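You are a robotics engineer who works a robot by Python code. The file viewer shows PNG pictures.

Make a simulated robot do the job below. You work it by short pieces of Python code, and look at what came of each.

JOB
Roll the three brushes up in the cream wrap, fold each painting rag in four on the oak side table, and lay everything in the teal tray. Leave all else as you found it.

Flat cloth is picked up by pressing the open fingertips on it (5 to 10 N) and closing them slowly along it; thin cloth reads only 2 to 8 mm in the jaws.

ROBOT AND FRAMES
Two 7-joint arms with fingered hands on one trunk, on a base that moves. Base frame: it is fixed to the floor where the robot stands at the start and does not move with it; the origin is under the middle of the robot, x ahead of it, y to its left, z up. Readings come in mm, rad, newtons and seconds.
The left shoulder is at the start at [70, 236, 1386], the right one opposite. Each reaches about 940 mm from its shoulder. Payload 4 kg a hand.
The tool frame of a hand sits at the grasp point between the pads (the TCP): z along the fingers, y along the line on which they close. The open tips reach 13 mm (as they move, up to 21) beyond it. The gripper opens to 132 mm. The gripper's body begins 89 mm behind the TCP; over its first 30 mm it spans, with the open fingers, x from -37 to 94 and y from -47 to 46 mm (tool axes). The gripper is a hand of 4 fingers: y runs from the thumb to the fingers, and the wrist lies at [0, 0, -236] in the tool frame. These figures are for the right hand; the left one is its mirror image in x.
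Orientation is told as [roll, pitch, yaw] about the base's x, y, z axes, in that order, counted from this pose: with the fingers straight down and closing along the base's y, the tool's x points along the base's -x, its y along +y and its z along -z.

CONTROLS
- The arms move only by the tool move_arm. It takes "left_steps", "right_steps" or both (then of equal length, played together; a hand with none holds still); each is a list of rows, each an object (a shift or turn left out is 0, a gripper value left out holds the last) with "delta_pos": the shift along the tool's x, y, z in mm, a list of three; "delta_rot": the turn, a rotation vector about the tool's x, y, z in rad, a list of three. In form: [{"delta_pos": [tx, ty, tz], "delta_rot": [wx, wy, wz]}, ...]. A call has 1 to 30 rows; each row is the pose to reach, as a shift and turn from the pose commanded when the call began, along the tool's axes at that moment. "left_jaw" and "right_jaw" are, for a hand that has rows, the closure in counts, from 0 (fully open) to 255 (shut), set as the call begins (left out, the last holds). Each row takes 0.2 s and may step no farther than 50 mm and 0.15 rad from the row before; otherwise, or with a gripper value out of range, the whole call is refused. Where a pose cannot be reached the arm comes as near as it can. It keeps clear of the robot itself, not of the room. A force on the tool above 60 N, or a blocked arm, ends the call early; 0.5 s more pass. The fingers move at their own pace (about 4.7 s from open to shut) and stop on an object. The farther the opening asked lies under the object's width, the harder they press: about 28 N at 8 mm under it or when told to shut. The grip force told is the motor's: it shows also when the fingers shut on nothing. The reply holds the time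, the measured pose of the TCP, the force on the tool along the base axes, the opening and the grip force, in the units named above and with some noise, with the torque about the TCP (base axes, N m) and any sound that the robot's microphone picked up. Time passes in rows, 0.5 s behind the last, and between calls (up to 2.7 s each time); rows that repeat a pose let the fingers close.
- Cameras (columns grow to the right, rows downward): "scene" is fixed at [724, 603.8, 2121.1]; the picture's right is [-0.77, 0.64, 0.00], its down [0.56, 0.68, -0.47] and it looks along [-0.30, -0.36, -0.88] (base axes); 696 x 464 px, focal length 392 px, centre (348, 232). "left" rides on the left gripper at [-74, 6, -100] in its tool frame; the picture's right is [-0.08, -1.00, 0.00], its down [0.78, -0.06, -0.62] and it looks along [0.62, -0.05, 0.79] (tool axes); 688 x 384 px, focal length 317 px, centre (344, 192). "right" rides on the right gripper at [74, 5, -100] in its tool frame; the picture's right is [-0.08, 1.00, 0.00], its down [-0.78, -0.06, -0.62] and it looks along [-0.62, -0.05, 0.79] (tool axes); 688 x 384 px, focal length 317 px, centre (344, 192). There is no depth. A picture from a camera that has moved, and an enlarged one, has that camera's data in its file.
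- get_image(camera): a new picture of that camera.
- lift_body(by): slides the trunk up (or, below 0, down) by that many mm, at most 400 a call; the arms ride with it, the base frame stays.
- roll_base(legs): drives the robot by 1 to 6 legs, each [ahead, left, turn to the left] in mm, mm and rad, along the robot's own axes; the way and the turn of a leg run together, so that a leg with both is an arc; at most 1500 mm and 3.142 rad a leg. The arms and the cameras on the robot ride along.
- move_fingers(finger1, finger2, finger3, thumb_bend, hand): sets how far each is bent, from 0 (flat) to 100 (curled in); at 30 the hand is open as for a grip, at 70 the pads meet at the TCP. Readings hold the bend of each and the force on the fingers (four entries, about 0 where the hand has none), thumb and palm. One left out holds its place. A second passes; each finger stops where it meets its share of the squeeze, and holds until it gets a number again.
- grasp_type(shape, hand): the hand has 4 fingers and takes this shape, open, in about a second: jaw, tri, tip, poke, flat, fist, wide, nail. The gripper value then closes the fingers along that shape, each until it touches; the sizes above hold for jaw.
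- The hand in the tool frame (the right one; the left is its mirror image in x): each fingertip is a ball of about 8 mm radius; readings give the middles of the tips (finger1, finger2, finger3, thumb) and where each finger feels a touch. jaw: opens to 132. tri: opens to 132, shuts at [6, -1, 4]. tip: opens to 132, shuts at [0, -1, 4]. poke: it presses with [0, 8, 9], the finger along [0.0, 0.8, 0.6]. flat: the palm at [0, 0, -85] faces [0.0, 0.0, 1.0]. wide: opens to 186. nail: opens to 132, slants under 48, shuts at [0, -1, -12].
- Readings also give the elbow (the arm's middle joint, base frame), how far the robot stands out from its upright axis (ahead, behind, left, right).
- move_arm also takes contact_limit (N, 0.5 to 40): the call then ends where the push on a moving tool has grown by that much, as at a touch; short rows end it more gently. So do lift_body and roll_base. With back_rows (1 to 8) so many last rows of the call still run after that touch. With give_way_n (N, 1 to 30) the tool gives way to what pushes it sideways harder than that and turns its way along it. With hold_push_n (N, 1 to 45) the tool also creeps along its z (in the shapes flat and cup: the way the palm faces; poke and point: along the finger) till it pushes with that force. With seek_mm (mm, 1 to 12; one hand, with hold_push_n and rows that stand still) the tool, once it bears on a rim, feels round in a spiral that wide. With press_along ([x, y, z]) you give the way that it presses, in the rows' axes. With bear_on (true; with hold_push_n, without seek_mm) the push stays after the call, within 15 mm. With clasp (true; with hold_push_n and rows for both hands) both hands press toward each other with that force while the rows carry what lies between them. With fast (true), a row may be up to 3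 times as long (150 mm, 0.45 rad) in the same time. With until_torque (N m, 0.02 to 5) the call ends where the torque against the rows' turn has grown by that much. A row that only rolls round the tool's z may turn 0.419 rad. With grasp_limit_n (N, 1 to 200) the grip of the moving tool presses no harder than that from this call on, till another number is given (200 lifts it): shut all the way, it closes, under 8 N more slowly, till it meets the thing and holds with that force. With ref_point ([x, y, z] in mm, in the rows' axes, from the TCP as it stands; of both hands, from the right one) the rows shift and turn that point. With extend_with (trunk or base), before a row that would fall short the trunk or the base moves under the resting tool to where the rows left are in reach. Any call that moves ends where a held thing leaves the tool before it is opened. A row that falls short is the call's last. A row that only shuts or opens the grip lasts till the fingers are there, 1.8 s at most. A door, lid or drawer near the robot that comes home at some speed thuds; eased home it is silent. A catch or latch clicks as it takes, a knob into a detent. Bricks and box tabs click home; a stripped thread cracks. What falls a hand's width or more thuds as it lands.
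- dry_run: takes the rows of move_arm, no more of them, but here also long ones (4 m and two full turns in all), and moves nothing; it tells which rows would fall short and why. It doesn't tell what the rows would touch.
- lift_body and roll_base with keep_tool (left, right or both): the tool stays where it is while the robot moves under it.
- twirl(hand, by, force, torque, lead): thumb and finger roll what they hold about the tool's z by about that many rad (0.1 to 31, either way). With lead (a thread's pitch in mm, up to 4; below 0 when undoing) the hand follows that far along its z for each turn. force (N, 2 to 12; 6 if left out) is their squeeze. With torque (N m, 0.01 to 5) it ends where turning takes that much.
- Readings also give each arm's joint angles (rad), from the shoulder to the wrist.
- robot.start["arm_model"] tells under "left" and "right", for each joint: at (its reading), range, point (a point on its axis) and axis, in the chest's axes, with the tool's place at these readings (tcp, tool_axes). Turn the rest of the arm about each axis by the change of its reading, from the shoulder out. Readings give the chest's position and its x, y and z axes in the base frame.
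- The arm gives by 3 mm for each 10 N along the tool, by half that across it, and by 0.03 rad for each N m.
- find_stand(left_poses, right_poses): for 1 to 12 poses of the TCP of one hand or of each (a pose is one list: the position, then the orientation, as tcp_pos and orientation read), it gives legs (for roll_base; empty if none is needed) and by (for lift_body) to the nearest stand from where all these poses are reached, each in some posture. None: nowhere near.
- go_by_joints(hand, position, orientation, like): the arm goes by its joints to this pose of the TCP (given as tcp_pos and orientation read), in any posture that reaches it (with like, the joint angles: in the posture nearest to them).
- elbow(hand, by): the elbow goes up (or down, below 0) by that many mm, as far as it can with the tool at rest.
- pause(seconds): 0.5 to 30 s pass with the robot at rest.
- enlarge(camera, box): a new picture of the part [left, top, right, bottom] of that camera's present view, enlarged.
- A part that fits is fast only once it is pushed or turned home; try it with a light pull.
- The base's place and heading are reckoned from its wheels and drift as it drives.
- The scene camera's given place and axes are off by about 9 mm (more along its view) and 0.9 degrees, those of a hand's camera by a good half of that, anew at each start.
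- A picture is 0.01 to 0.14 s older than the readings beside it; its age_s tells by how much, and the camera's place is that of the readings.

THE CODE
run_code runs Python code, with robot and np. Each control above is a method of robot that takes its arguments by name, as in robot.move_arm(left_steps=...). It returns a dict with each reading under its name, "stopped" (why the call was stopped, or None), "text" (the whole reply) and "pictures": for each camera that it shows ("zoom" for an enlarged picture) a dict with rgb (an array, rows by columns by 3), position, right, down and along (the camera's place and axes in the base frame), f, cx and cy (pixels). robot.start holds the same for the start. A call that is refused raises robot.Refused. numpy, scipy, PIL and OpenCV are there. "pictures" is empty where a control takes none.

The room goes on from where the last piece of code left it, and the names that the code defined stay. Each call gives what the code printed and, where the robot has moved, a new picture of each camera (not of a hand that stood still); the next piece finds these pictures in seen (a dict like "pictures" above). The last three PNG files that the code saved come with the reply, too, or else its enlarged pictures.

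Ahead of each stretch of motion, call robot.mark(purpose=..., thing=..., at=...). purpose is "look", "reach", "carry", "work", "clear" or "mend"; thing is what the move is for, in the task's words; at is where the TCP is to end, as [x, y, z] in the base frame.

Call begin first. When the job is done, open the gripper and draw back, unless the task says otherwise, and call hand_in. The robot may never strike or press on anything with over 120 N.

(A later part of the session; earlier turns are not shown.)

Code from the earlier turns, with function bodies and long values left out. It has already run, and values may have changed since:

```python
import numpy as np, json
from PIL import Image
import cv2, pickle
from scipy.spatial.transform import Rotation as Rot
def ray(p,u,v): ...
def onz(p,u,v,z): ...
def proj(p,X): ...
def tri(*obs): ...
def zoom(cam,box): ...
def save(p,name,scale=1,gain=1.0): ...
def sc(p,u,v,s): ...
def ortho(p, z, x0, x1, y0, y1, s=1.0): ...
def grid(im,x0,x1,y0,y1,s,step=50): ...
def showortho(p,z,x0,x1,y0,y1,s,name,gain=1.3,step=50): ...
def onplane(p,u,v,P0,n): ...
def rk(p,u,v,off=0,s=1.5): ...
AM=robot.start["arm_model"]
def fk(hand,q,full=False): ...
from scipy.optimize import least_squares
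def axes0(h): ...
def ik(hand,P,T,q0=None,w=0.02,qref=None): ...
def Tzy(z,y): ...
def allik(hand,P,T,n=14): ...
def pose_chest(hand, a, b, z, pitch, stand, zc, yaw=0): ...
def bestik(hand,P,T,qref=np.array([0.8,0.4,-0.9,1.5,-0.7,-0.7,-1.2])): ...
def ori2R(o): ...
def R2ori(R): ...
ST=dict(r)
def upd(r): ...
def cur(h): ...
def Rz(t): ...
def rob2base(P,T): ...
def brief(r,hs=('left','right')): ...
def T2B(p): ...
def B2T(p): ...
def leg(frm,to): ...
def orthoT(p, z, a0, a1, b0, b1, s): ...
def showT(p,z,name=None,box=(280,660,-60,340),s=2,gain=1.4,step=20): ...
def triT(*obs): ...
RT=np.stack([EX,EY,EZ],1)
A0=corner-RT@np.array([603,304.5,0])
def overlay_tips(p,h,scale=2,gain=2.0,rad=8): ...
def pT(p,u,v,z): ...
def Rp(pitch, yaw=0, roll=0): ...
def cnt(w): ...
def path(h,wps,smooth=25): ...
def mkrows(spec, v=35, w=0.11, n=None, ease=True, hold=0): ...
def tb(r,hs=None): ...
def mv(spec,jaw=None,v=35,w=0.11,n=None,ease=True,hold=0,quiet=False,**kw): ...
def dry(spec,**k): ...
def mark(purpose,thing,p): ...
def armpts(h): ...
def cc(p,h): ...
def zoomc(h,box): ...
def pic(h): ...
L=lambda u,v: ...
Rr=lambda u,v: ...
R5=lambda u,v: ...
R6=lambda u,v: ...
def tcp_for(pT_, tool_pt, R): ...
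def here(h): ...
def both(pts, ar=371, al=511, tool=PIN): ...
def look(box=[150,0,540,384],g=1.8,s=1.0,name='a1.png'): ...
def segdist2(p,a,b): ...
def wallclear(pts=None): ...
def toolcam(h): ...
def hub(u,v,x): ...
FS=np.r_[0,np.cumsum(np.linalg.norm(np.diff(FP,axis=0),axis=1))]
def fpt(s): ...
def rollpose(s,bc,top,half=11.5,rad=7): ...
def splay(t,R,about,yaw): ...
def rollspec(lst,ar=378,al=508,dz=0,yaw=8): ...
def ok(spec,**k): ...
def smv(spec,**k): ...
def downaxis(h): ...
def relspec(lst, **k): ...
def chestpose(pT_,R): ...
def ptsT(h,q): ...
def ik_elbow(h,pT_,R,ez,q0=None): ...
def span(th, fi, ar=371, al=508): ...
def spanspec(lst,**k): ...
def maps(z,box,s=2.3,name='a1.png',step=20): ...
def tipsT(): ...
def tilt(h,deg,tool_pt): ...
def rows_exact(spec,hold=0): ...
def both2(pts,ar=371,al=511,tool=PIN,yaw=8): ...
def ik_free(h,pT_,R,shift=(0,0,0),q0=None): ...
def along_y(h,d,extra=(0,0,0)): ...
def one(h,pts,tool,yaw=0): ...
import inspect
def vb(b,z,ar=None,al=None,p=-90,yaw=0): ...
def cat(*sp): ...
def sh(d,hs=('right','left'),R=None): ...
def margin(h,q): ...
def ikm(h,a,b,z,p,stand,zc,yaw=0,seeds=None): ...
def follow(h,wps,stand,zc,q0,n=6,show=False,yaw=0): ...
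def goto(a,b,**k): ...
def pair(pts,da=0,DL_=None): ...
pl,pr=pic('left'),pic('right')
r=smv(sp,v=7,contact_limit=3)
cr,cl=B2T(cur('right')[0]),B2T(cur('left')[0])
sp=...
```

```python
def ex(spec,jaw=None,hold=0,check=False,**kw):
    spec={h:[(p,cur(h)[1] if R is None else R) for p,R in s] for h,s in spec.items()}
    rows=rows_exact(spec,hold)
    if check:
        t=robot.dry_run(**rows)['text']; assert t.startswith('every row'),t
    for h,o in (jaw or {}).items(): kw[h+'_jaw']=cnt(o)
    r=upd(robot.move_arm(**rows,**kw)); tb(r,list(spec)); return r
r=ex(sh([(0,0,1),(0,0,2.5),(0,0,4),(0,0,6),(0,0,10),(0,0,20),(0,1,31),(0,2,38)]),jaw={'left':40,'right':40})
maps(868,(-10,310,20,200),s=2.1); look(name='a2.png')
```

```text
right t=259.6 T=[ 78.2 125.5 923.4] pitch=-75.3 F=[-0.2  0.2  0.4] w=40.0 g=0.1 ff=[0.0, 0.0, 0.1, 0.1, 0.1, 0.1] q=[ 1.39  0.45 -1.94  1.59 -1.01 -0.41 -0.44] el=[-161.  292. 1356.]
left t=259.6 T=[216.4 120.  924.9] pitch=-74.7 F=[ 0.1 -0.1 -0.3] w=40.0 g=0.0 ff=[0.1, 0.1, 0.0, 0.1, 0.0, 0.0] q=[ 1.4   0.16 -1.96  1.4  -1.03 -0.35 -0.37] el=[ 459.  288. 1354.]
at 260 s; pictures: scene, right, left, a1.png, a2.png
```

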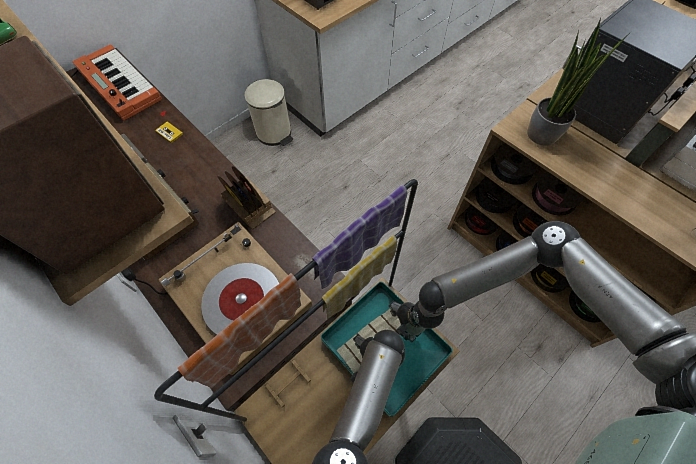

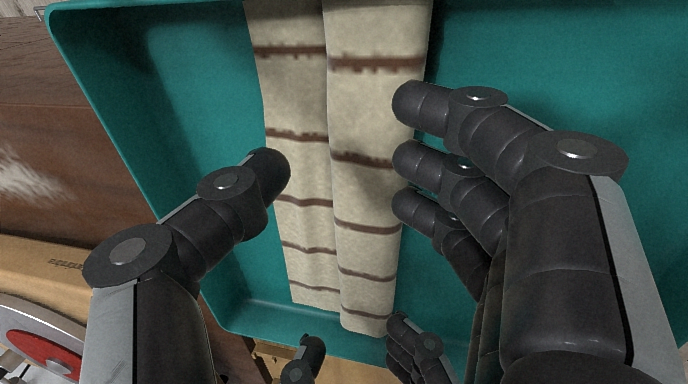

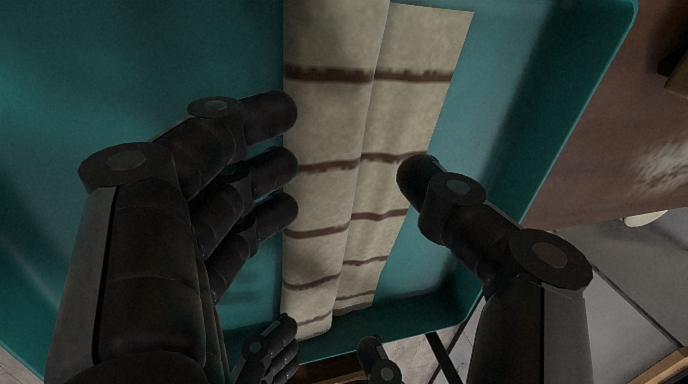

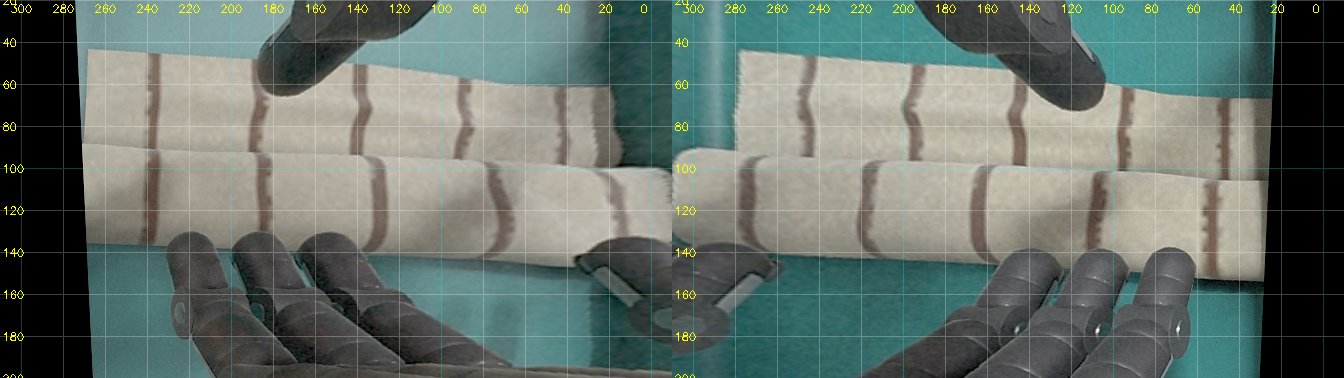

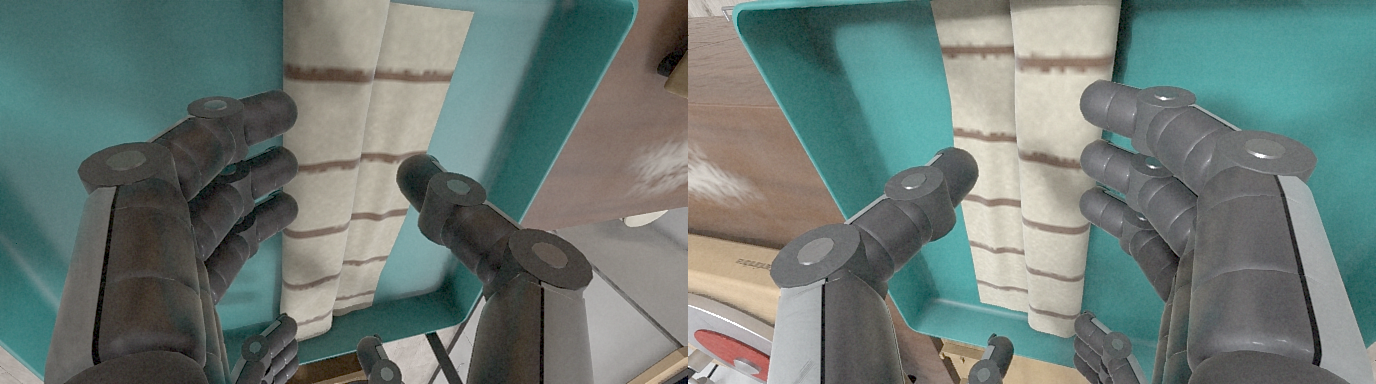

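```python
def rollpose2(s,bc,top,half=10,rad=7):
    p=float(np.interp(s,[16,38],[-45,-30])); R=Rp(p)
    t=tcp_for([0,bc,top+9],fpt(s),R)
    ss=np.linspace(0,FS[-1],60); W=np.array([t+RT.T@R@fpt(x) for x in ss])
    rr=8.3+1.2*np.exp(-((ss-FS[1])/7)**2)+1.5*np.exp(-((ss-FS[2])/7)**2)
    dx=np.maximum(np.abs(W[:,1]-bc)-half,0); ok_=dx<rr+rad
    need=(top-rad)+np.sqrt(((rr+rad)**2-dx**2)[ok_])-W[ok_,2]
    t[2]+=need.max(); return t,R
def rs2(lst,dz=0,yaw=3):
    o={'right':[],'left':[]}
    for s in lst:
        for h,a,b0,top,y in(('right',78,129,880,yaw),('left',218,117,882,-yaw)):
            t,R=rollpose2(s,b0-s,top); t,R=splay(t,R,np.array([0,b0-s,top]),y); o[h].append((t+[a,0,dz],R))
    return o
for s_ in (0,10,20,30,40,50,58):
    t,R=rollpose2(s_,129-s_,880); print(s_,t.round(1),[np.round((t+RT.T@R@fpt(x))[1:],1).tolist() for x in FS])
pre=cat(rs2([0],dz=22),rs2([0],dz=6))
full=cat(pre,rs2([0,10,20,30,40,50,58]))
print(ok(full,v=25,w=0.1))
```

```text
0 [ -0.  118.7 904.9] [[129.0, 888.3], [155.5, 889.4], [185.2, 903.5]]
10 [ -0.   98.8 904.9] [[109.0, 888.3], [135.5, 889.4], [165.2, 903.5]]
20 [ -0.   79.5 906.8] [[89.0, 889.7], [115.5, 889.5], [145.9, 902.2]]
30 [  0.   62.  910.9] [[69.3, 892.8], [95.7, 889.5], [127.3, 898.5]]
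40 [ -0.   44.3 913.7] [[49.9, 895.0], [75.8, 889.2], [108.1, 895.1]]
50 [ -0.   24.4 910.8] [[30.0, 892.1], [55.9, 886.3], [88.3, 892.3]]
58 [ -0.    8.6 909.3] [[14.2, 890.6], [40.1, 884.7], [72.4, 890.7]]
True
at 260 s; pictures: scene
```

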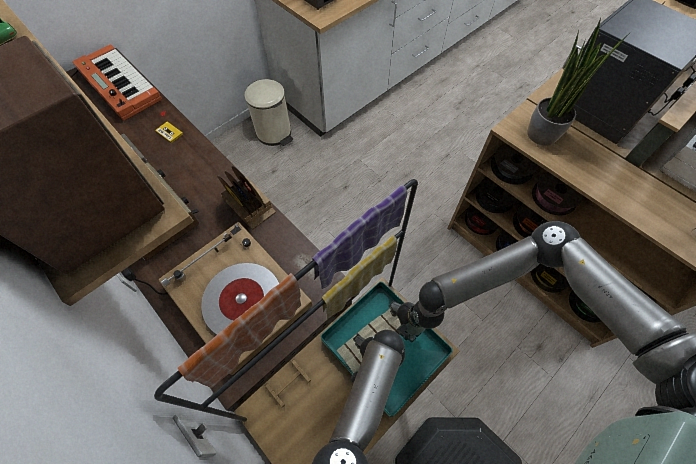

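```python
mark('work','cream wrap with the brushes',[78,117,904])
r=smv(cat(rs2([1],dz=20),rs2([1],dz=8)),jaw={'left':22,'right':22},v=20,w=0.09)
r=mv(rs2([1],dz=-4),v=4,contact_limit=2)
print(tipsT()); look(name='a2.png')
```

```text
right t=261.9 T=[ 78.  117.  912.6] pitch=-45.1 F=[-0.2  0.4  0.3] w=22.6 g=0.0 ff=[0.0, 0.0, 0.0, 0.1, 0.0, 0.0] q=[ 1.35  0.49 -2.27  1.8  -0.3  -1.05 -0.72] el=[-180.  304. 1337.]
left t=261.9 T=[217.  105.3 915. ] pitch=-45.2 F=[-0.2 -0.8 -0.5] w=21.8 g=0.1 ff=[0.0, 0.0, 0.0, 0.0, 0.0, 0.0] q=[ 1.37  0.16 -2.23  1.6  -0.61 -0.98 -0.39] el=[ 465.  292. 1338.]
STOPPED: stopped in row 5 (right hand): the force on the tool changed by as much as was asked; the commanded pose now lies on the row's line, as far along as the tool got
right t=263.6 T=[ 79. 117. 902.] pitch=-45.1 F=[-0.8  0.2  1.9] w=22.9 g=0.1 ff=[0.0, 0.1, 0.0, 0.0, 0.0, 0.1] q=[ 1.3   0.5  -2.24  1.76 -0.24 -1.04 -0.79] el=[-183.  309. 1323.]
left t=263.6 T=[217.4 104.3 904.3] pitch=-44.9 F=[-0.1 -0.5  0.3] w=21.8 g=0.0 ff=[0.0, 0.1, 0.0, 0.0, 0.0, 0.0] q=[ 1.35  0.15 -2.25  1.57 -0.57 -0.97 -0.4 ] el=[ 461.  293. 1332.]
left [array([241.4, 112.9, 887.2]), array([218.5, 113.7, 887.2]), array([194.5, 114.5, 886.7]), array([216.7,  87.4, 915.6])] tq [ 0.05  0.02 -0.03]
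right [array([ 55.4, 125.9, 884.8]), array([ 78.4, 128.1, 885.8]), array([101.5, 128.6, 885.6]), array([ 79.5, 100.9, 914.8])] tq [ 0.05 -0.1   0.11]
None
at 264 s; pictures: scene, right, left, a2.png
```

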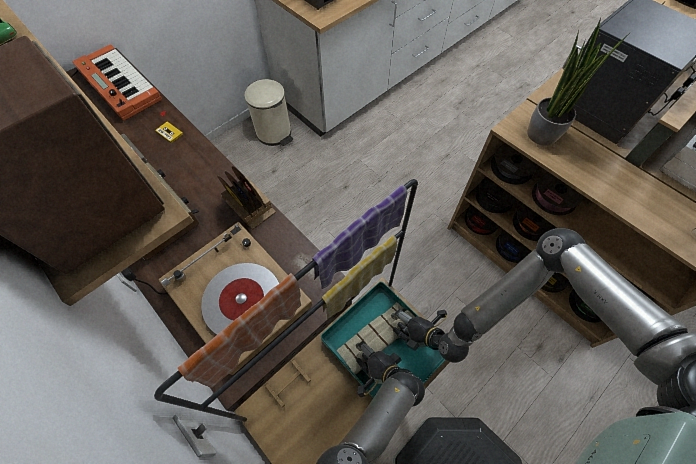

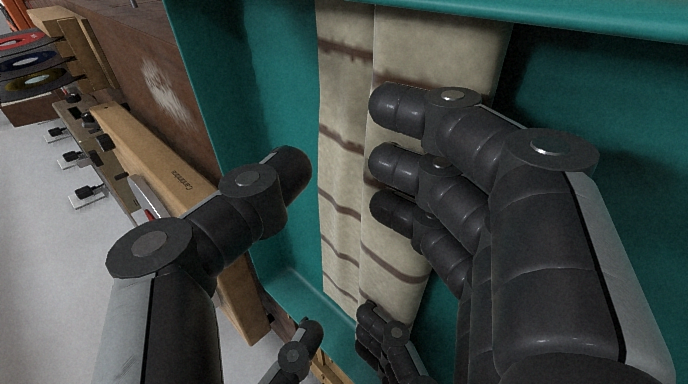

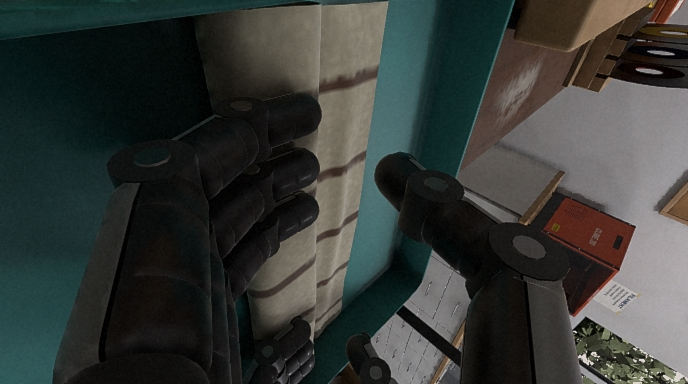

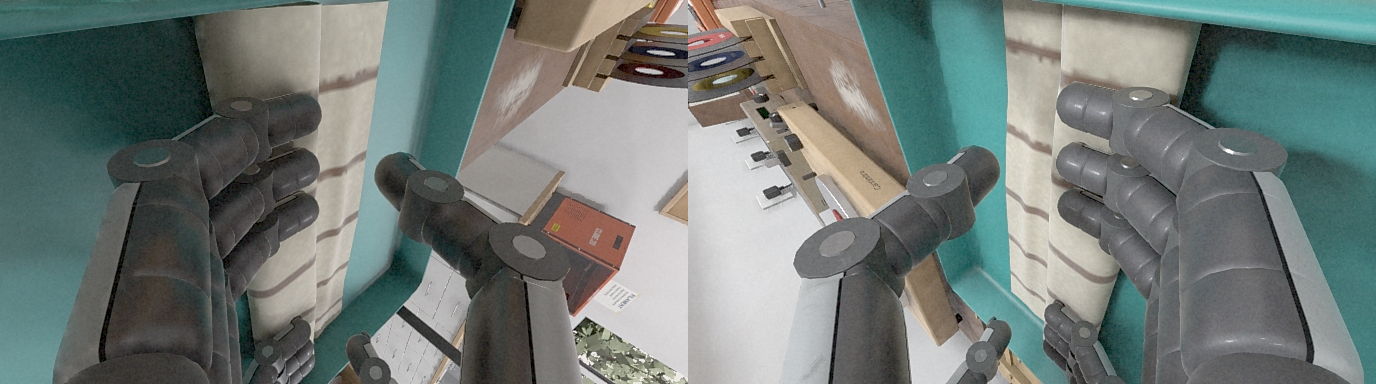

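```python
def rel2(lst):
    sp=rs2(lst); o={}
    for h in sp:
        d=B2T(cur(h)[0])-sp[h][0][0]; d[:2]=0
        o[h]=[(t+d,R) for t,R in sp[h][1:]]
    return o
mark('work','cream wrap with the brushes',[78,9,907])
sp=rel2([1,1,1,1,2.5,5,8,11,14,17,20,23,26,29,32])
r=ex(sp,hold_push_n=3.5,press_along=downaxis('right'))
look(name='a2.png')
```

```text
right t=267.0 T=[ 80.   59.1 909. ] pitch=-34.1 F=[-0.8  0.7  1.9] w=22.6 g=0.0 ff=[0.1, 0.0, 0.0, 0.0, 0.0, 0.1] q=[ 1.34  0.38 -2.43  1.61  0.09 -1.07 -0.88] el=[-146.  294. 1328.]
left t=267.0 T=[215.8  47.3 909.8] pitch=-34.5 F=[-0.2  0.4  3.3] w=22.2 g=0.0 ff=[0.0, 0.0, 0.0, 0.1, 0.0, 0.0] q=[ 1.36  0.07 -2.4   1.42 -0.31 -1.02 -0.48] el=[ 435.  291. 1331.]
at 267 s; pictures: scene, right, left, a2.png
```

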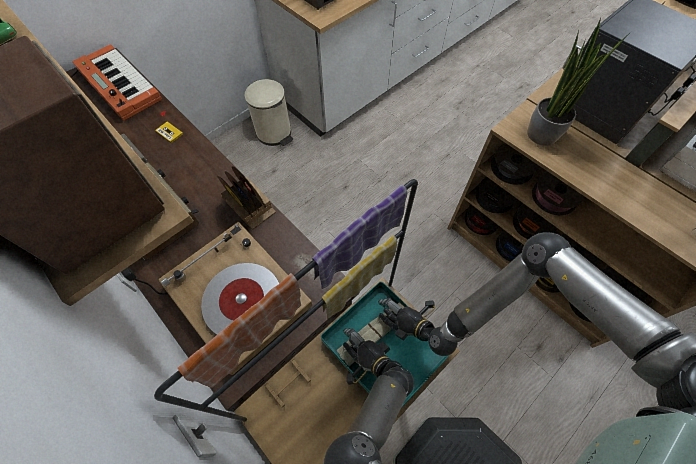

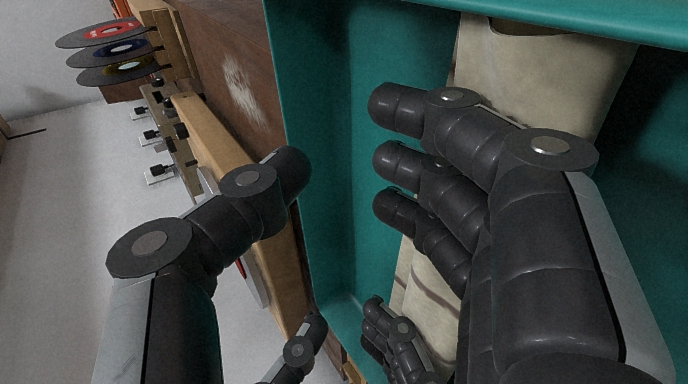

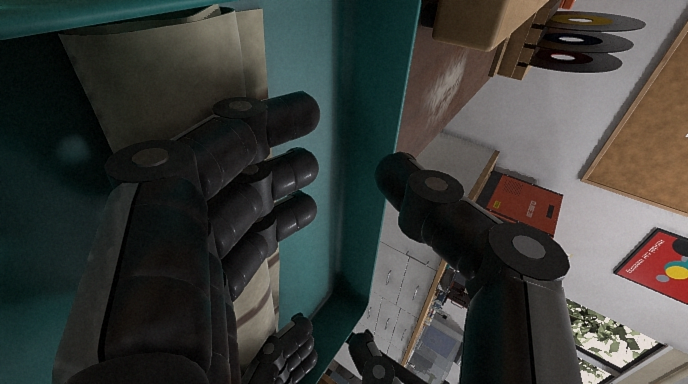

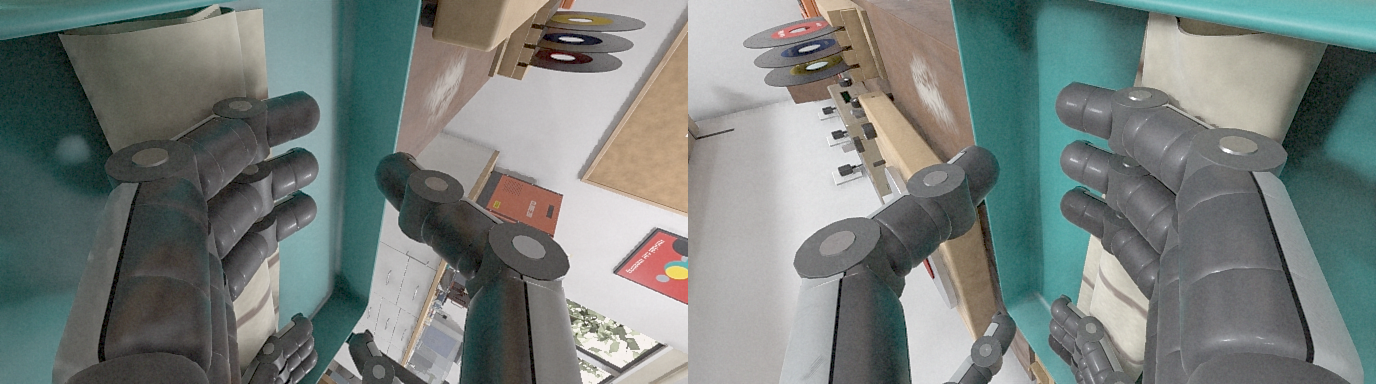

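```python
sp=rel2([32,34,37,40,43,46,49,52,55,57,58])
r=ex(sp,hold_push_n=3.5,press_along=downaxis('right'),check=True)
look(name='a2.png')
```

```text
right t=269.6 T=[ 81.    8.7 907.4] pitch=-30.2 F=[-0.6  0.1  1.1] w=22.6 g=0.0 ff=[0.0, 0.0, 0.0, 0.1, 0.1, 0.0] q=[ 1.32  0.32 -2.45  1.43  0.14 -1.   -0.88] el=[-126.  291. 1319.]
left t=269.6 T=[214.4  -3.2 907.5] pitch=-30.0 F=[ 0.4 -0.4  1.7] w=21.1 g=0.0 ff=[0.0, 0.1, 0.1, 0.0, 0.1, 0.0] q=[ 1.33 -0.   -2.47  1.22 -0.22 -0.95 -0.51] el=[ 412.  295. 1320.]
at 270 s; pictures: scene, right, left, a2.png
```

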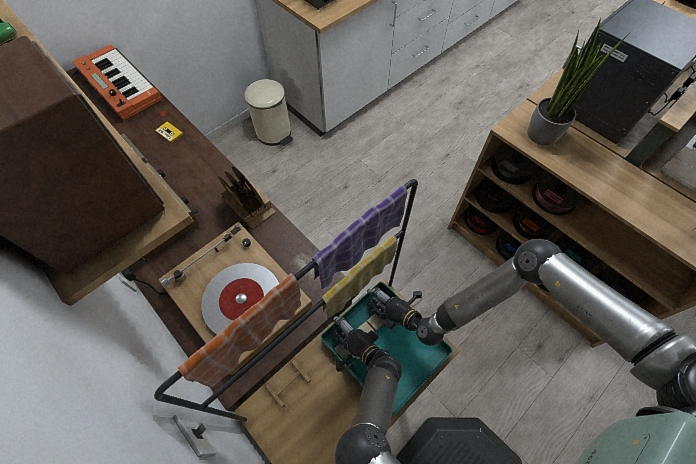

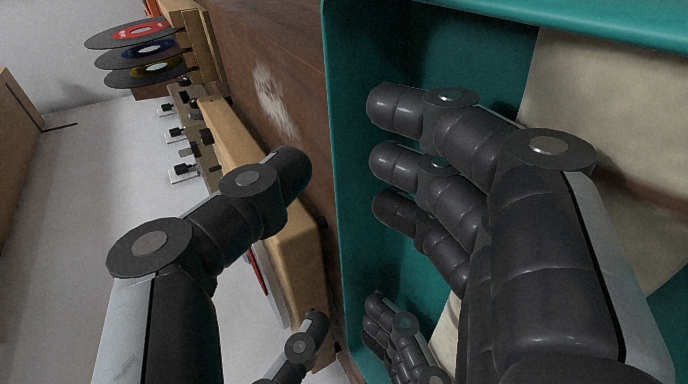

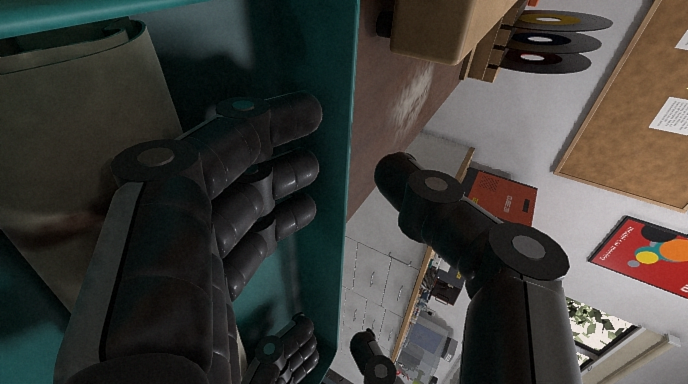

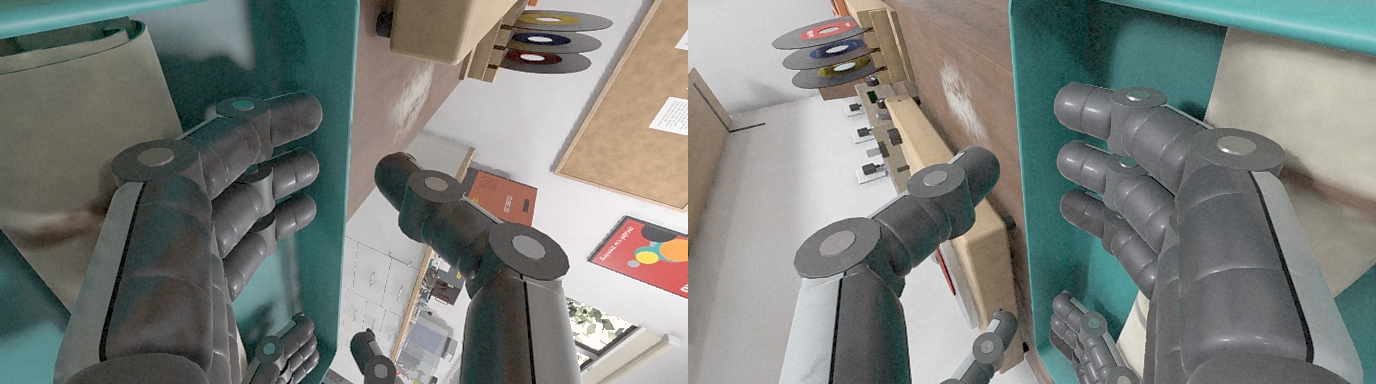

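```python
mark('clear','cream wrap with the brushes',[74,45,990])
cr,cl=B2T(cur('right')[0]),B2T(cur('left')[0])
sp={'right':[(cr+[0,1,22],None),([76,22,960],Rp(-38,1)),([72,45,995],Rp(-45))],'left':[(cl+[0,1,22],None),([222,14,962],Rp(-38,-1)),([232,40,998],Rp(-45))]}
r=smv(sp,v=20,jaw={'left':80,'right':80})
maps(878,(-10,310,-20,200),s=2.1); look(name='a2.png')
```

```text
right t=271.5 T=[ 72.2  45.  994. ] pitch=-44.7 F=[-0.2  0.   0.3] w=78.4 g=0.2 ff=[0.0, 0.1, 0.1, 0.0, 0.0, 0.0] q=[ 1.28  0.61 -1.82  1.76 -0.65 -0.99 -0.78] el=[-213.  322. 1331.]
left t=271.5 T=[232.5  39.8 997.8] pitch=-44.6 F=[-0.  -0.5 -0.5] w=78.4 g=0.2 ff=[0.0, 0.0, 0.1, 0.1, 0.0, 0.0] q=[ 1.39  0.3  -1.94  1.6  -0.78 -0.92 -0.52] el=[ 507.  296. 1354.]
at 272 s; pictures: scene, right, left, a1.png, a2.png
```

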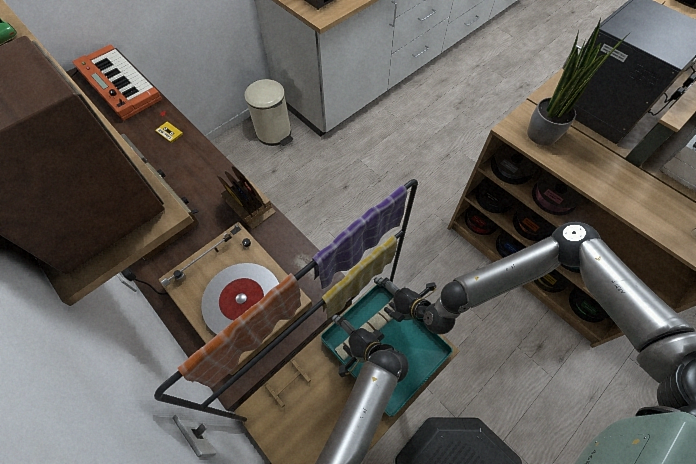

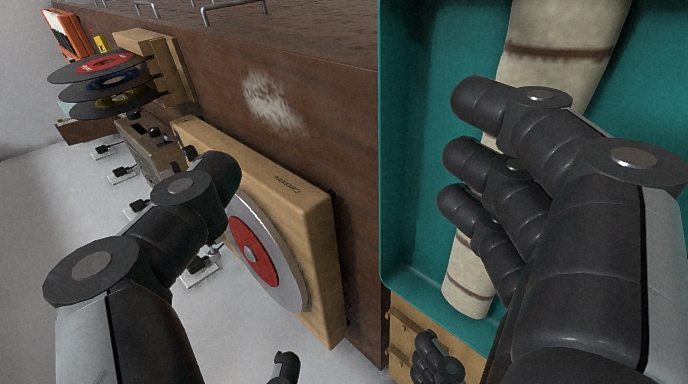

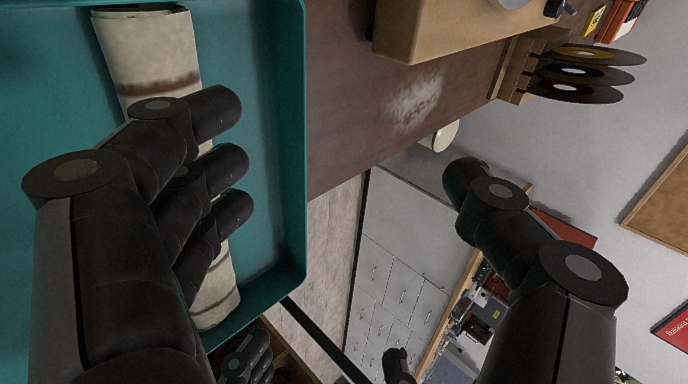

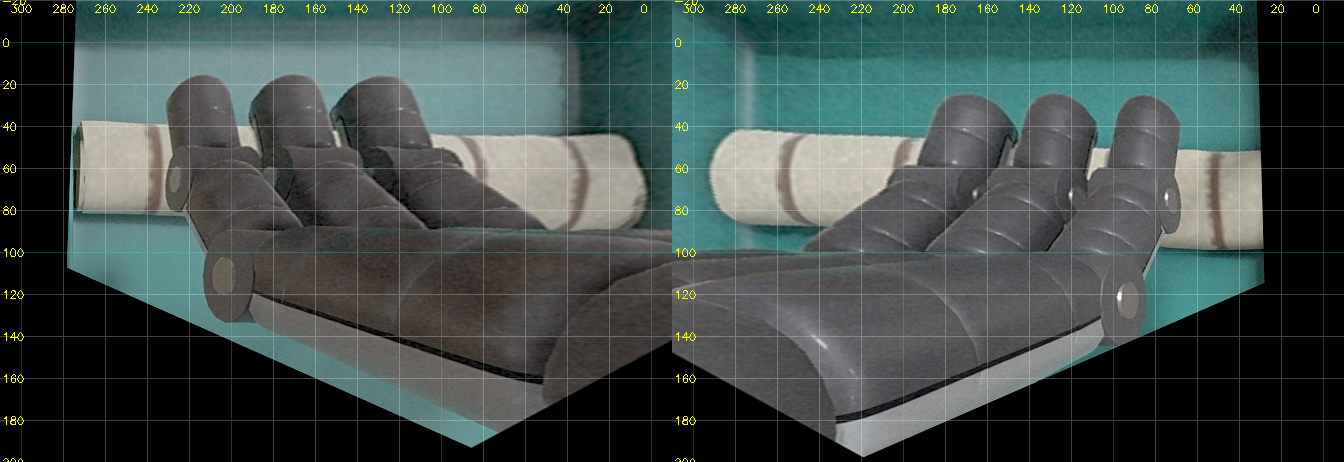

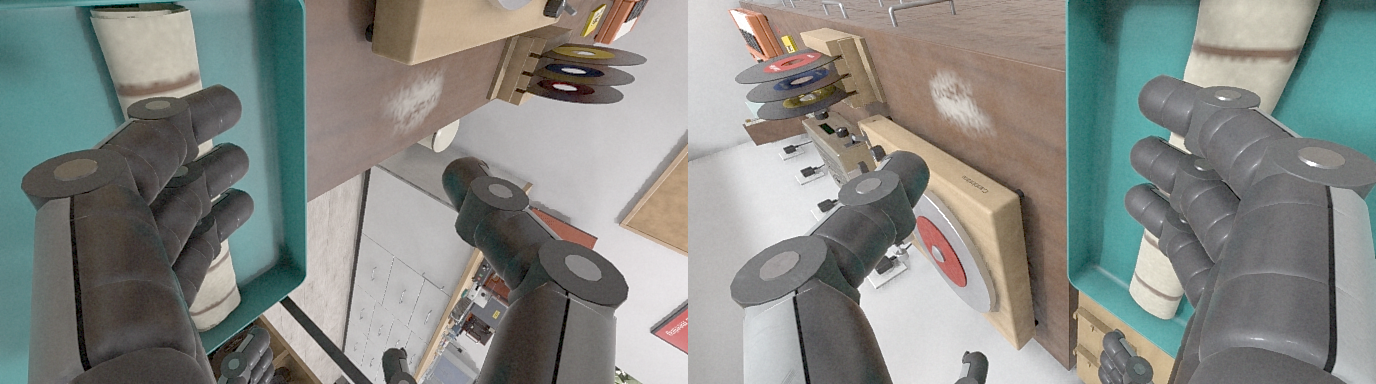

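```python
mark('reach','yellow rag',[68,25,1150])
r=goto(165,862)
r=upd(robot.lift_body(by=-185,keep_tool='both')); tb(r); print(ST['chest position'])
s=zoom('scene',[305,190,425,330]); save(s,'a1.png',scale=1.6,gain=1.3)
```

```text
left t=273.6 T=[211.9 211.7 998.8] pitch=-44.5 F=[-0.  -0.7 -0.4] w=78.4 g=0.1 ff=[0.1, 0.0, 0.0, 0.0, 0.1, 0.1] q=[ 1.39  0.3  -1.94  1.6  -0.78 -0.92 -0.52] el=[ 487.  468. 1355.]
right t=273.6 T=[ 51.7 216.  994.8] pitch=-44.6 F=[-0.2 -0.2  0.5] w=78.4 g=0.0 ff=[0.0, 0.1, 0.0, 0.1, 0.0, 0.1] q=[ 1.28  0.61 -1.82  1.76 -0.64 -0.99 -0.78] el=[-234.  491. 1331.]
base [163.1 859.1   0. ] -1.504
left t=276.9 T=[212.5 210.8 999.1] pitch=-44.6 F=[-0.2 -0.6 -0.5] w=78.4 g=0.0 ff=[0.0, 0.0, 0.0, 0.0, 0.0, 0.0] q=[ 1.63  0.34 -1.64  1.78 -1.35 -0.74 -0.22] el=[ 497.  463. 1261.]
right t=276.9 T=[ 51.7 214.9 994.8] pitch=-44.6 F=[-0.2  0.   0.3] w=78.4 g=0.2 ff=[0.0, 0.0, 0.1, 0.1, 0.0, 0.0] q=[ 1.5   0.61 -1.49  1.95 -1.41 -0.81 -0.3 ] el=[-233.  475. 1225.]
[432.4, 1189.4, 1242.6]
at 277 s; pictures: scene, right, left, a1.png
```

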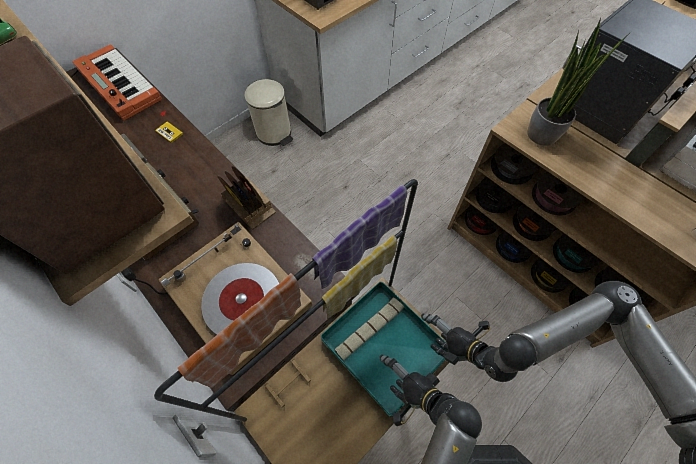

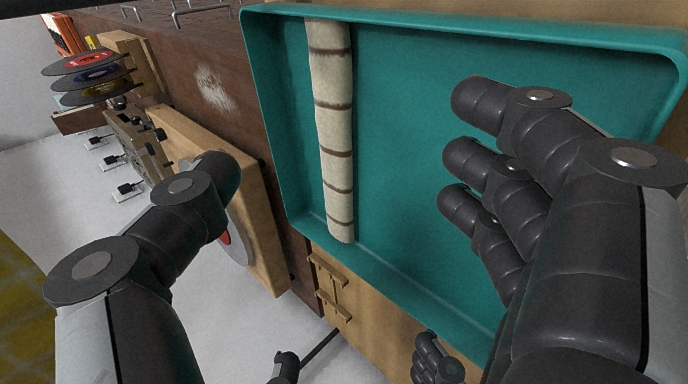

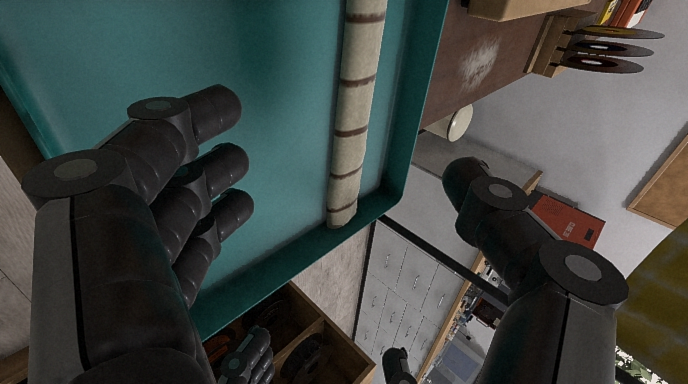

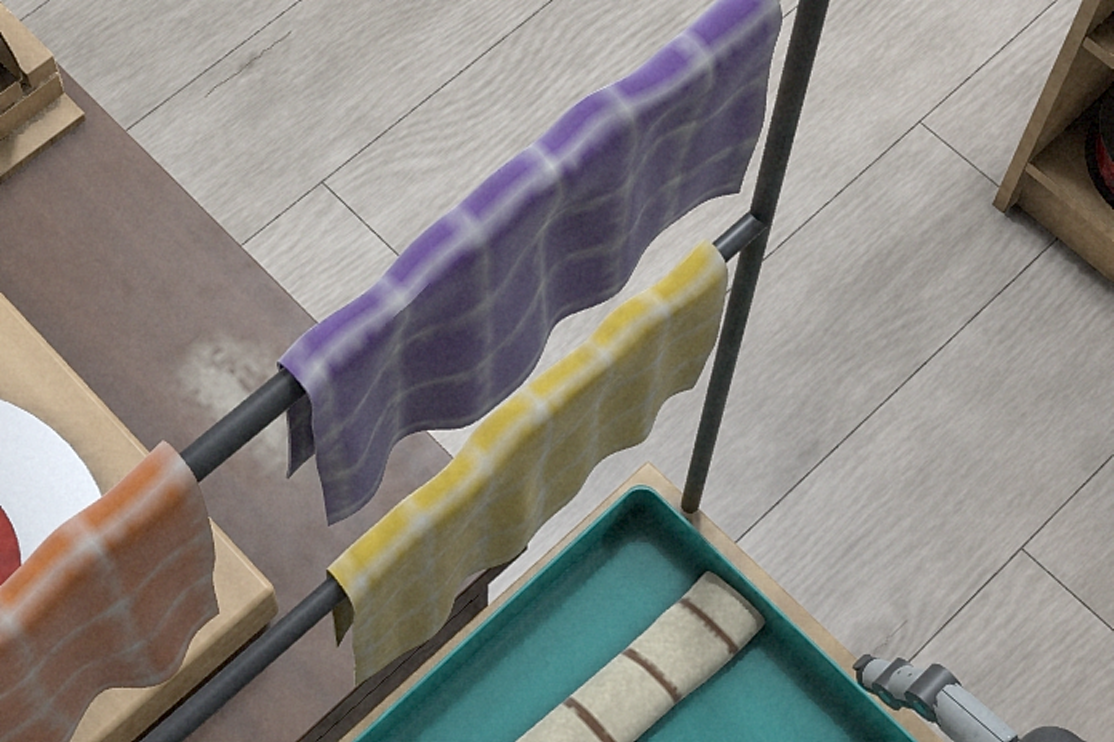

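```python
def hp(pts,ar,al,tool=[0,0,0],yaw=0): return both2(pts,ar=ar,al=al,tool=tool,yaw=yaw)
for p in (12,16,20):
    sp=hp([(170,1070,-15),(120,1120,p),(30,1150,p)],66,240)
    print(p,robot.dry_run(**mkrows(sp,v=30,w=0.11))['text'])
```

```text
12 right hand would fall short: row 11, 12, 13, 14 (row 11: joint 3 at its end (1 is at the shoulder); short by 8.0 mm and 0.0 rad; another posture of the arm reaches the last pose; with extend_with the robot looks for a place from which the rows are in reach)
left fingertips at the last pose, as now bent (base frame): [[561.0, 349.0, 1106.0], [538.0, 348.0, 1106.0], [516.0, 347.0, 1106.0], [538.0, 369.0, 1201.0]]
right fingertips at the last pose, as now bent (base frame): [[342.0, 346.0, 1104.0], [365.0, 347.0, 1104.0], [388.0, 347.0, 1104.0], [364.0, 368.0, 1199.0]]
16 left hand would fall short: row 12, 13, 14, 15 (row 12: joint 3 at its end (1 is at the shoulder); short by 4.0 mm and 0.0 rad; another posture of the arm reaches the last pose; with extend_with the robot looks for a place from which the rows are in reach)
right hand would fall short: row 13, 14, 15 (row 13: joint 3 at its end (1 is at the shoulder); short by 30.0 mm and 0.017 rad; another posture of the arm reaches the last pose; with extend_with the robot looks for a place from which the rows are in reach)
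left fingertips at the last pose, as now bent (base frame): [[562.0, 346.0, 1108.0], [539.0, 345.0, 1108.0], [516.0, 344.0, 1108.0], [537.0, 373.0, 1201.0]]
right fingertips at the last pose, as now bent (base frame): [[342.0, 343.0, 1105.0], [365.0, 343.0, 1105.0], [388.0, 344.0, 1105.0], [364.0, 371.0, 1198.0]]
20 left hand would fall short: row 13, 14, 15 (row 13: joint 3 at its end (1 is at the shoulder); short by 31.0 mm and 0.0 rad; another posture of the arm reaches the last pose; with extend_with the robot looks for a place from which the rows are in reach)
right hand would fall short: row 13, 14, 15 (row 13: joint 3 at its end (1 is at the shoulder); short by 22.0 mm and 0.0 rad; another posture of the arm reaches the last pose; with extend_with the robot looks for a place from which the rows are in reach)
left fingertips at the last pose, as now bent (base frame): [[562.0, 343.0, 1109.0], [539.0, 342.0, 1109.0], [516.0, 341.0, 1109.0], [537.0, 376.0, 1200.0]]
right fingertips at the last pose, as now bent (base frame): [[342.0, 340.0, 1106.0], [365.0, 340.0, 1106.0], [388.0, 341.0, 1106.0], [364.0, 374.0, 1197.0]]
at 277 s; pictures: scene
```

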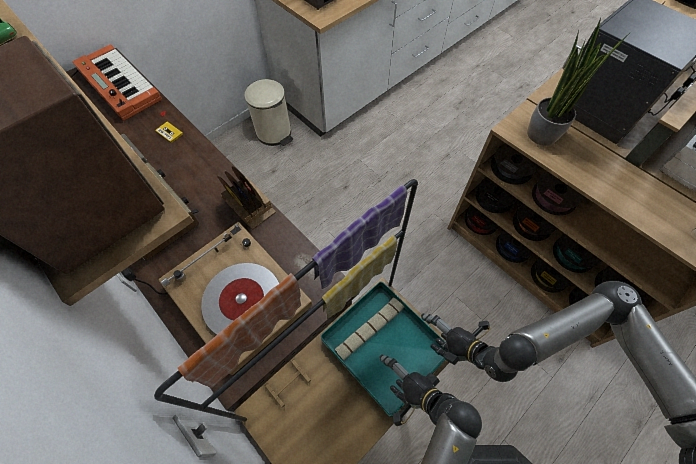

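```python
def scan(h,P,T,js=np.arange(-2.55,-0.2,0.15),q0=None):
    lo,hi=np.array(AM[h]['range']).T; out=[]
    q=np.array([1.6,0.2,-2.5,1.5,-0.5,-1.3,-0.2]) if q0 is None else q0
    for j in js:
        def f(q):
            p,R=fk(h,q); return np.r_[(p-P)/5,Rot.from_matrix(R@T.T).as_rotvec()*40,(q[2]-j)*10]
        s=least_squares(f,q,max_nfev=60); q=s.x
        out.append((j,margin(h,q).min() if s.cost<1e-3 else -9,q.copy()))
    return out
def scanT(h,a,b,z,p,yaw=0,stand=None,zc=None):
    if stand is None: P,T=chestpose([a,b,z],Rp(p,yaw))
    else: P,T=pose_chest(h,a,b,z,p,stand,zc,yaw)
    return scan(h,P,T)
print('j3     ',' '.join(f'{j:5.2f}' for j in np.arange(-2.55,-0.2,0.15)))
for b,z,p in[(215,995,-45),(170,1070,-15),(150,1100,0),(120,1120,16),(30,1150,16),(30,1150,8),(100,1190,0),(200,1190,-15),(260,1130,-30),(135,1000,-45),(270,880,-55),(30,1370,16)]:
    o=scanT('right',66,b,z,p); print((b,z,p),' '.join(f'{m:5.2f}' if m>0 else '    .' for j,m,q in o))
    if b==30 and p==16:
        for j,m,q in o[::2]: print('      ',np.round(q,2),ptsT('right',q)[0])
```

```text
j3      -2.55 -2.40 -2.25 -2.10 -1.95 -1.80 -1.65 -1.50 -1.35 -1.20 -1.05 -0.90 -0.75 -0.60 -0.45 -0.30
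(215, 995, -45)  0.02  0.17  0.32  0.41  0.31  0.21  0.12  0.03     .     .     .     .     .     .     .     .
(170, 1070, -15)  0.02  0.17  0.32  0.47  0.51  0.49  0.47  0.49  0.46  0.22  0.02     .     .     .     .     .
(150, 1100, 0)  0.02  0.17     .     .     .     .     .     .     .     .     .     .     .     .     .     .
(120, 1120, 16)  0.02  0.17     .     .     .     .     .     .     .     .     .     .     .     .     .     .
(30, 1150, 16)  0.02  0.17  0.32  0.46  0.45  0.47  0.49  0.52  0.56  0.47  0.37  0.27  0.16  0.05     .     .
       [ 1.79  0.27 -2.55  1.41  0.78 -1.23 -1.36] [-137.  442. 1288.]
       [ 1.58  0.38 -2.25  1.36  0.98 -1.05 -1.79] [-167.  446. 1226.]
       [ 1.4   0.43 -1.95  1.36  1.01 -0.89 -2.04] [-181.  457. 1174.]
       [ 1.21  0.45 -1.65  1.36  0.98 -0.73 -2.25] [-183.  473. 1125.]
       [ 1.03  0.42 -1.35  1.38  0.91 -0.58 -2.44] [-174.  491. 1078.]
       [ 0.86  0.34 -1.05  1.4   0.8  -0.44 -2.63] [-153.  514. 1034.]
       [ 0.71  0.21 -0.75  1.43  0.65 -0.31 -2.84] [-115.  539.  995.]
       [ 0.59  0.03 -0.45  1.45  0.46 -0.2  -3.08] [-60. 566. 968.]
(30, 1150, 8)  0.02  0.17  0.32  0.47  0.62  0.71  0.69  0.69  0.64  0.52  0.41  0.29  0.16  0.04     .     .
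(100, 1190, 0)  0.02  0.17  0.32  0.47  0.62  0.65  0.66  0.66  0.63  0.46  0.30  0.14     .     .     .     .
(200, 1190, -15)  0.02  0.17  0.32  0.21  0.10  0.00     .     .     .     .     .     .     .     .  0.36  0.03
(260, 1130, -30)  0.02  0.17  0.24  0.19  0.05     .     .     .     .     .     .     .     .     .     .     .
(135, 1000, -45)  0.02  0.17  0.32  0.47  0.46  0.39  0.32  0.26  0.20  0.15  0.10  0.05  0.01     .     .  0.14
(270, 880, -55)  0.02  0.17  0.32  0.43  0.33  0.24  0.16  0.08     .     .     .     .     .     .     .     .
(30, 1370, 16)  0.02  0.17  0.32  0.47  0.62  0.77  0.92  0.95  0.84  0.68  0.53  0.37  0.22  0.05     .     .
       [ 2.37  0.18 -2.55  1.55 -0.33 -1.02 -0.33] [-109.  520. 1470.]
       [ 2.17  0.42 -2.25  1.56 -0.05 -1.07 -0.93] [-181.  496. 1411.]
       [ 1.93  0.53 -1.95  1.56  0.21 -1.05 -1.43] [-213.  479. 1342.]
       [ 1.69  0.56 -1.65  1.55  0.37 -1.   -1.82] [-219.  468. 1277.]
       [ 1.47  0.52 -1.35  1.54  0.47 -0.93 -2.16] [-208.  462. 1215.]
       [ 1.26  0.42 -1.05  1.53  0.52 -0.85 -2.47] [-179.  461. 1156.]
       [ 1.08  0.26 -0.75  1.54  0.51 -0.75 -2.79] [-131.  468. 1102.]
       [ 0.95  0.04 -0.45  1.54  0.45 -0.64 -3.11] [ -61.  482. 1063.]
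at 277 s; pictures: none, as the robot has not moved
```

```python
def dr(sp,**k):
    t=robot.dry_run(**mkrows(sp,**k))['text']; return '\n'.join(l for l in t.split('\n') if 'fingertips' not in l)[:420]
for pts in ([(170,1090,-25),(110,1150,-5),(60,1155,6),(28,1155,14)],
            [(170,1110,-30),(110,1190,-5),(70,1180,8),(28,1160,14)],
            [(170,1090,-25),(110,1150,-5),(28,1155,8)],
            [(170,1090,-25),(110,1150,-5),(28,1155,0)],
            [(190,1040,-10),(150,1080,5),(100,1130,14),(28,1155,14)]):
  for yaw in (0,10,-10):
    sp=hp(pts,66,240,yaw=yaw); print(pts[-1],yaw,dr(sp,v=25,w=0.09))
```

```text
(28, 1155, 14) 0 every row is in reach
(28, 1155, 14) 10 every row is in reach
(28, 1155, 14) -10 left hand would fall short: row 6 (row 6: the arm would meet the other arm; short by 12.0 mm and 0.052 rad; another posture of the arm reaches the last pose; with extend_with the robot looks for a place from which the rows are in reach)
right hand would fall short: row 5, 6 (row 5: the arm would meet the other arm; short by 10.0 mm and 0.035 rad; another posture of the arm reaches the last pose; with extend_with the 
(28, 1160, 14) 0 every row is in reach
(28, 1160, 14) 10 every row is in reach
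(28, 1160, 14) -10 left hand would fall short: row 7 (row 7: the arm would meet the other arm; short by 11.0 mm and 0.052 rad; another posture of the arm reaches the last pose; with extend_with the robot looks for a place from which the rows are in reach)
right hand would fall short: row 6, 7 (row 6: the arm would meet the other arm; short by 9.0 mm and 0.017 rad; another posture of the arm reaches the last pose; with extend_with the r
(28, 1155, 8) 0 every row is in reach
(28, 1155, 8) 10 every row is in reach
(28, 1155, 8) -10 every row is in reach
(28, 1155, 0) 0 every row is in reach
(28, 1155, 0) 10 every row is in reach
(28, 1155, 0) -10 every row is in reach
(28, 1155, 14) 0 left hand would fall short: row 15, 16, 17 (row 15: joint 3 at its end (1 is at the shoulder); short by 12.0 mm and 0.0 rad; another posture of the arm reaches the last pose; with extend_with the robot looks for a place from which the rows are in reach)
right hand would fall short: row 15, 16, 17, 18 (row 15: joint 3 at its end (1 is at the shoulder); short by 21.0 mm and 0.0 rad; another posture of the arm reaches t
(28, 1155, 14) 10 every row is in reach
(28, 1155, 14) -10 left hand would fall short: row 6, 10, 11, 12, 13 (row 6: the arm would meet the other arm; short by 4.0 mm and 0.052 rad; another posture of the arm reaches the last pose; with extend_with the robot looks for a place from which the rows are in reach)
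right hand would fall short: row 6, 9, 10, 11, 12, 13, 14, 15 (row 6: the arm would meet the other arm; short by 4.0 mm and 0.052 rad; another posture of the arm reache
at 277 s; pictures: scene
```

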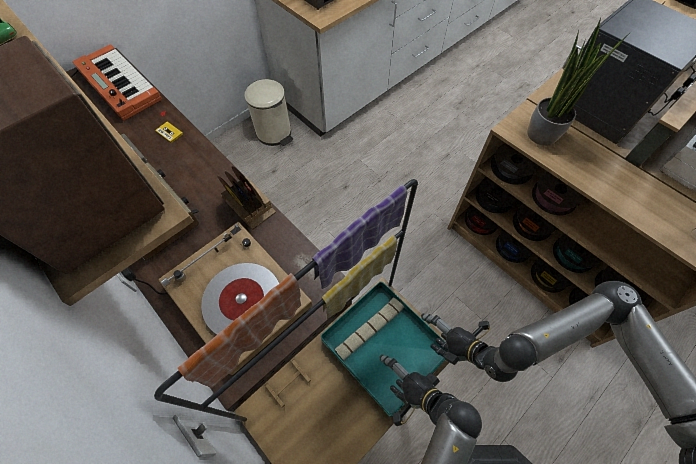

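```python
r=smv(hp([(170,1090,-25),(110,1150,-5)],66,240),v=28,w=0.1)
def upright(p,h,g=1.7):
    im=np.clip(255*(p['rgb']/255.)**(1/g),0,255).astype(np.uint8)
    return np.ascontiguousarray(np.rot90(im,1 if h=='left' else -1))
def wall_map(p,b,box=(-20,320,1080,1320),s=2,g=1.8,step=20):
    a0,a1,z0,z1=box
    A,Z=np.meshgrid(a1-np.arange(int((a1-a0)*s))/s,z1-np.arange(int((z1-z0)*s))/s)
    X=np.stack([A,np.full_like(A,b),Z],-1)@RT.T+A0-np.array(p['position'])
    d=X@np.array(p['along']); u=p['cx']+p['f']*(X@np.array(p['right']))/d; v=p['cy']+p['f']*(X@np.array(p['down']))/d
    u[d<=0]=-9
    im=cv2.remap(p['rgb'],u.astype(np.float32),v.astype(np.float32),cv2.INTER_CUBIC); im=np.clip(255*(im/255.)**(1/g),0,255).astype(np.uint8); ov=im.copy()
    for a in range(int(np.ceil(a0/step))*step,int(a1)+1,step): c=int((a1-a)*s); cv2.line(ov,(c,0),(c,im.shape[0]),(255,255,255) if a%100 else (0,255,255),1)
    for z in range(int(np.ceil(z0/step))*step,int(z1)+1,step): c=int((z1-z)*s); cv2.line(ov,(0,c),(im.shape[1],c),(255,255,255) if z%100 else (0,255,255),1)
    im=cv2.addWeighted(ov,.25,im,.75,0)
    for a in range(int(np.ceil(a0/step))*step,int(a1)+1,step): cv2.putText(im,str(a),(int((a1-a)*s)-11,12),0,.36,(255,0,0),1)
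    for z in range(int(np.ceil(z0/step))*step,int(z1)+1,step): cv2.putText(im,str(z),(2,int((z1-z)*s)+4),0,.36,(255,0,0),1)
    return im
def wmaps(b,box,s=2,name='a1.png'):
    pl,pr=pic('left'),pic('right'); Image.fromarray(np.hstack([wall_map(pl,b,box,s,2.0),wall_map(pr,b,box,s,1.7)])).save(name); return pl,pr
pl,pr=wmaps(22,(-20,320,1080,1320))
```

```text
right t=279.9 T=[  65.5  109.9 1149.5] pitch=-5.0 F=[-0.8  0.2 -0.3] w=78.4 g=0.0 ff=[0.0, 0.0, 0.0, 0.1, 0.0, 0.1] q=[ 1.94  0.55 -2.11  1.9  -0.42 -1.22 -0.71] el=[-218.  483. 1337.]
left t=279.9 T=[ 238.9  106.2 1150.9] pitch=-4.9 F=[-0.  -1.1 -0.1] w=78.4 g=0.0 ff=[0.0, 0.0, 0.0, 0.0, 0.0, 0.0] q=[ 1.91  0.38 -2.06  1.79 -0.53 -1.19 -0.61] el=[ 516.  483. 1338.]
at 280 s; pictures: scene, right, left, a1.png
```

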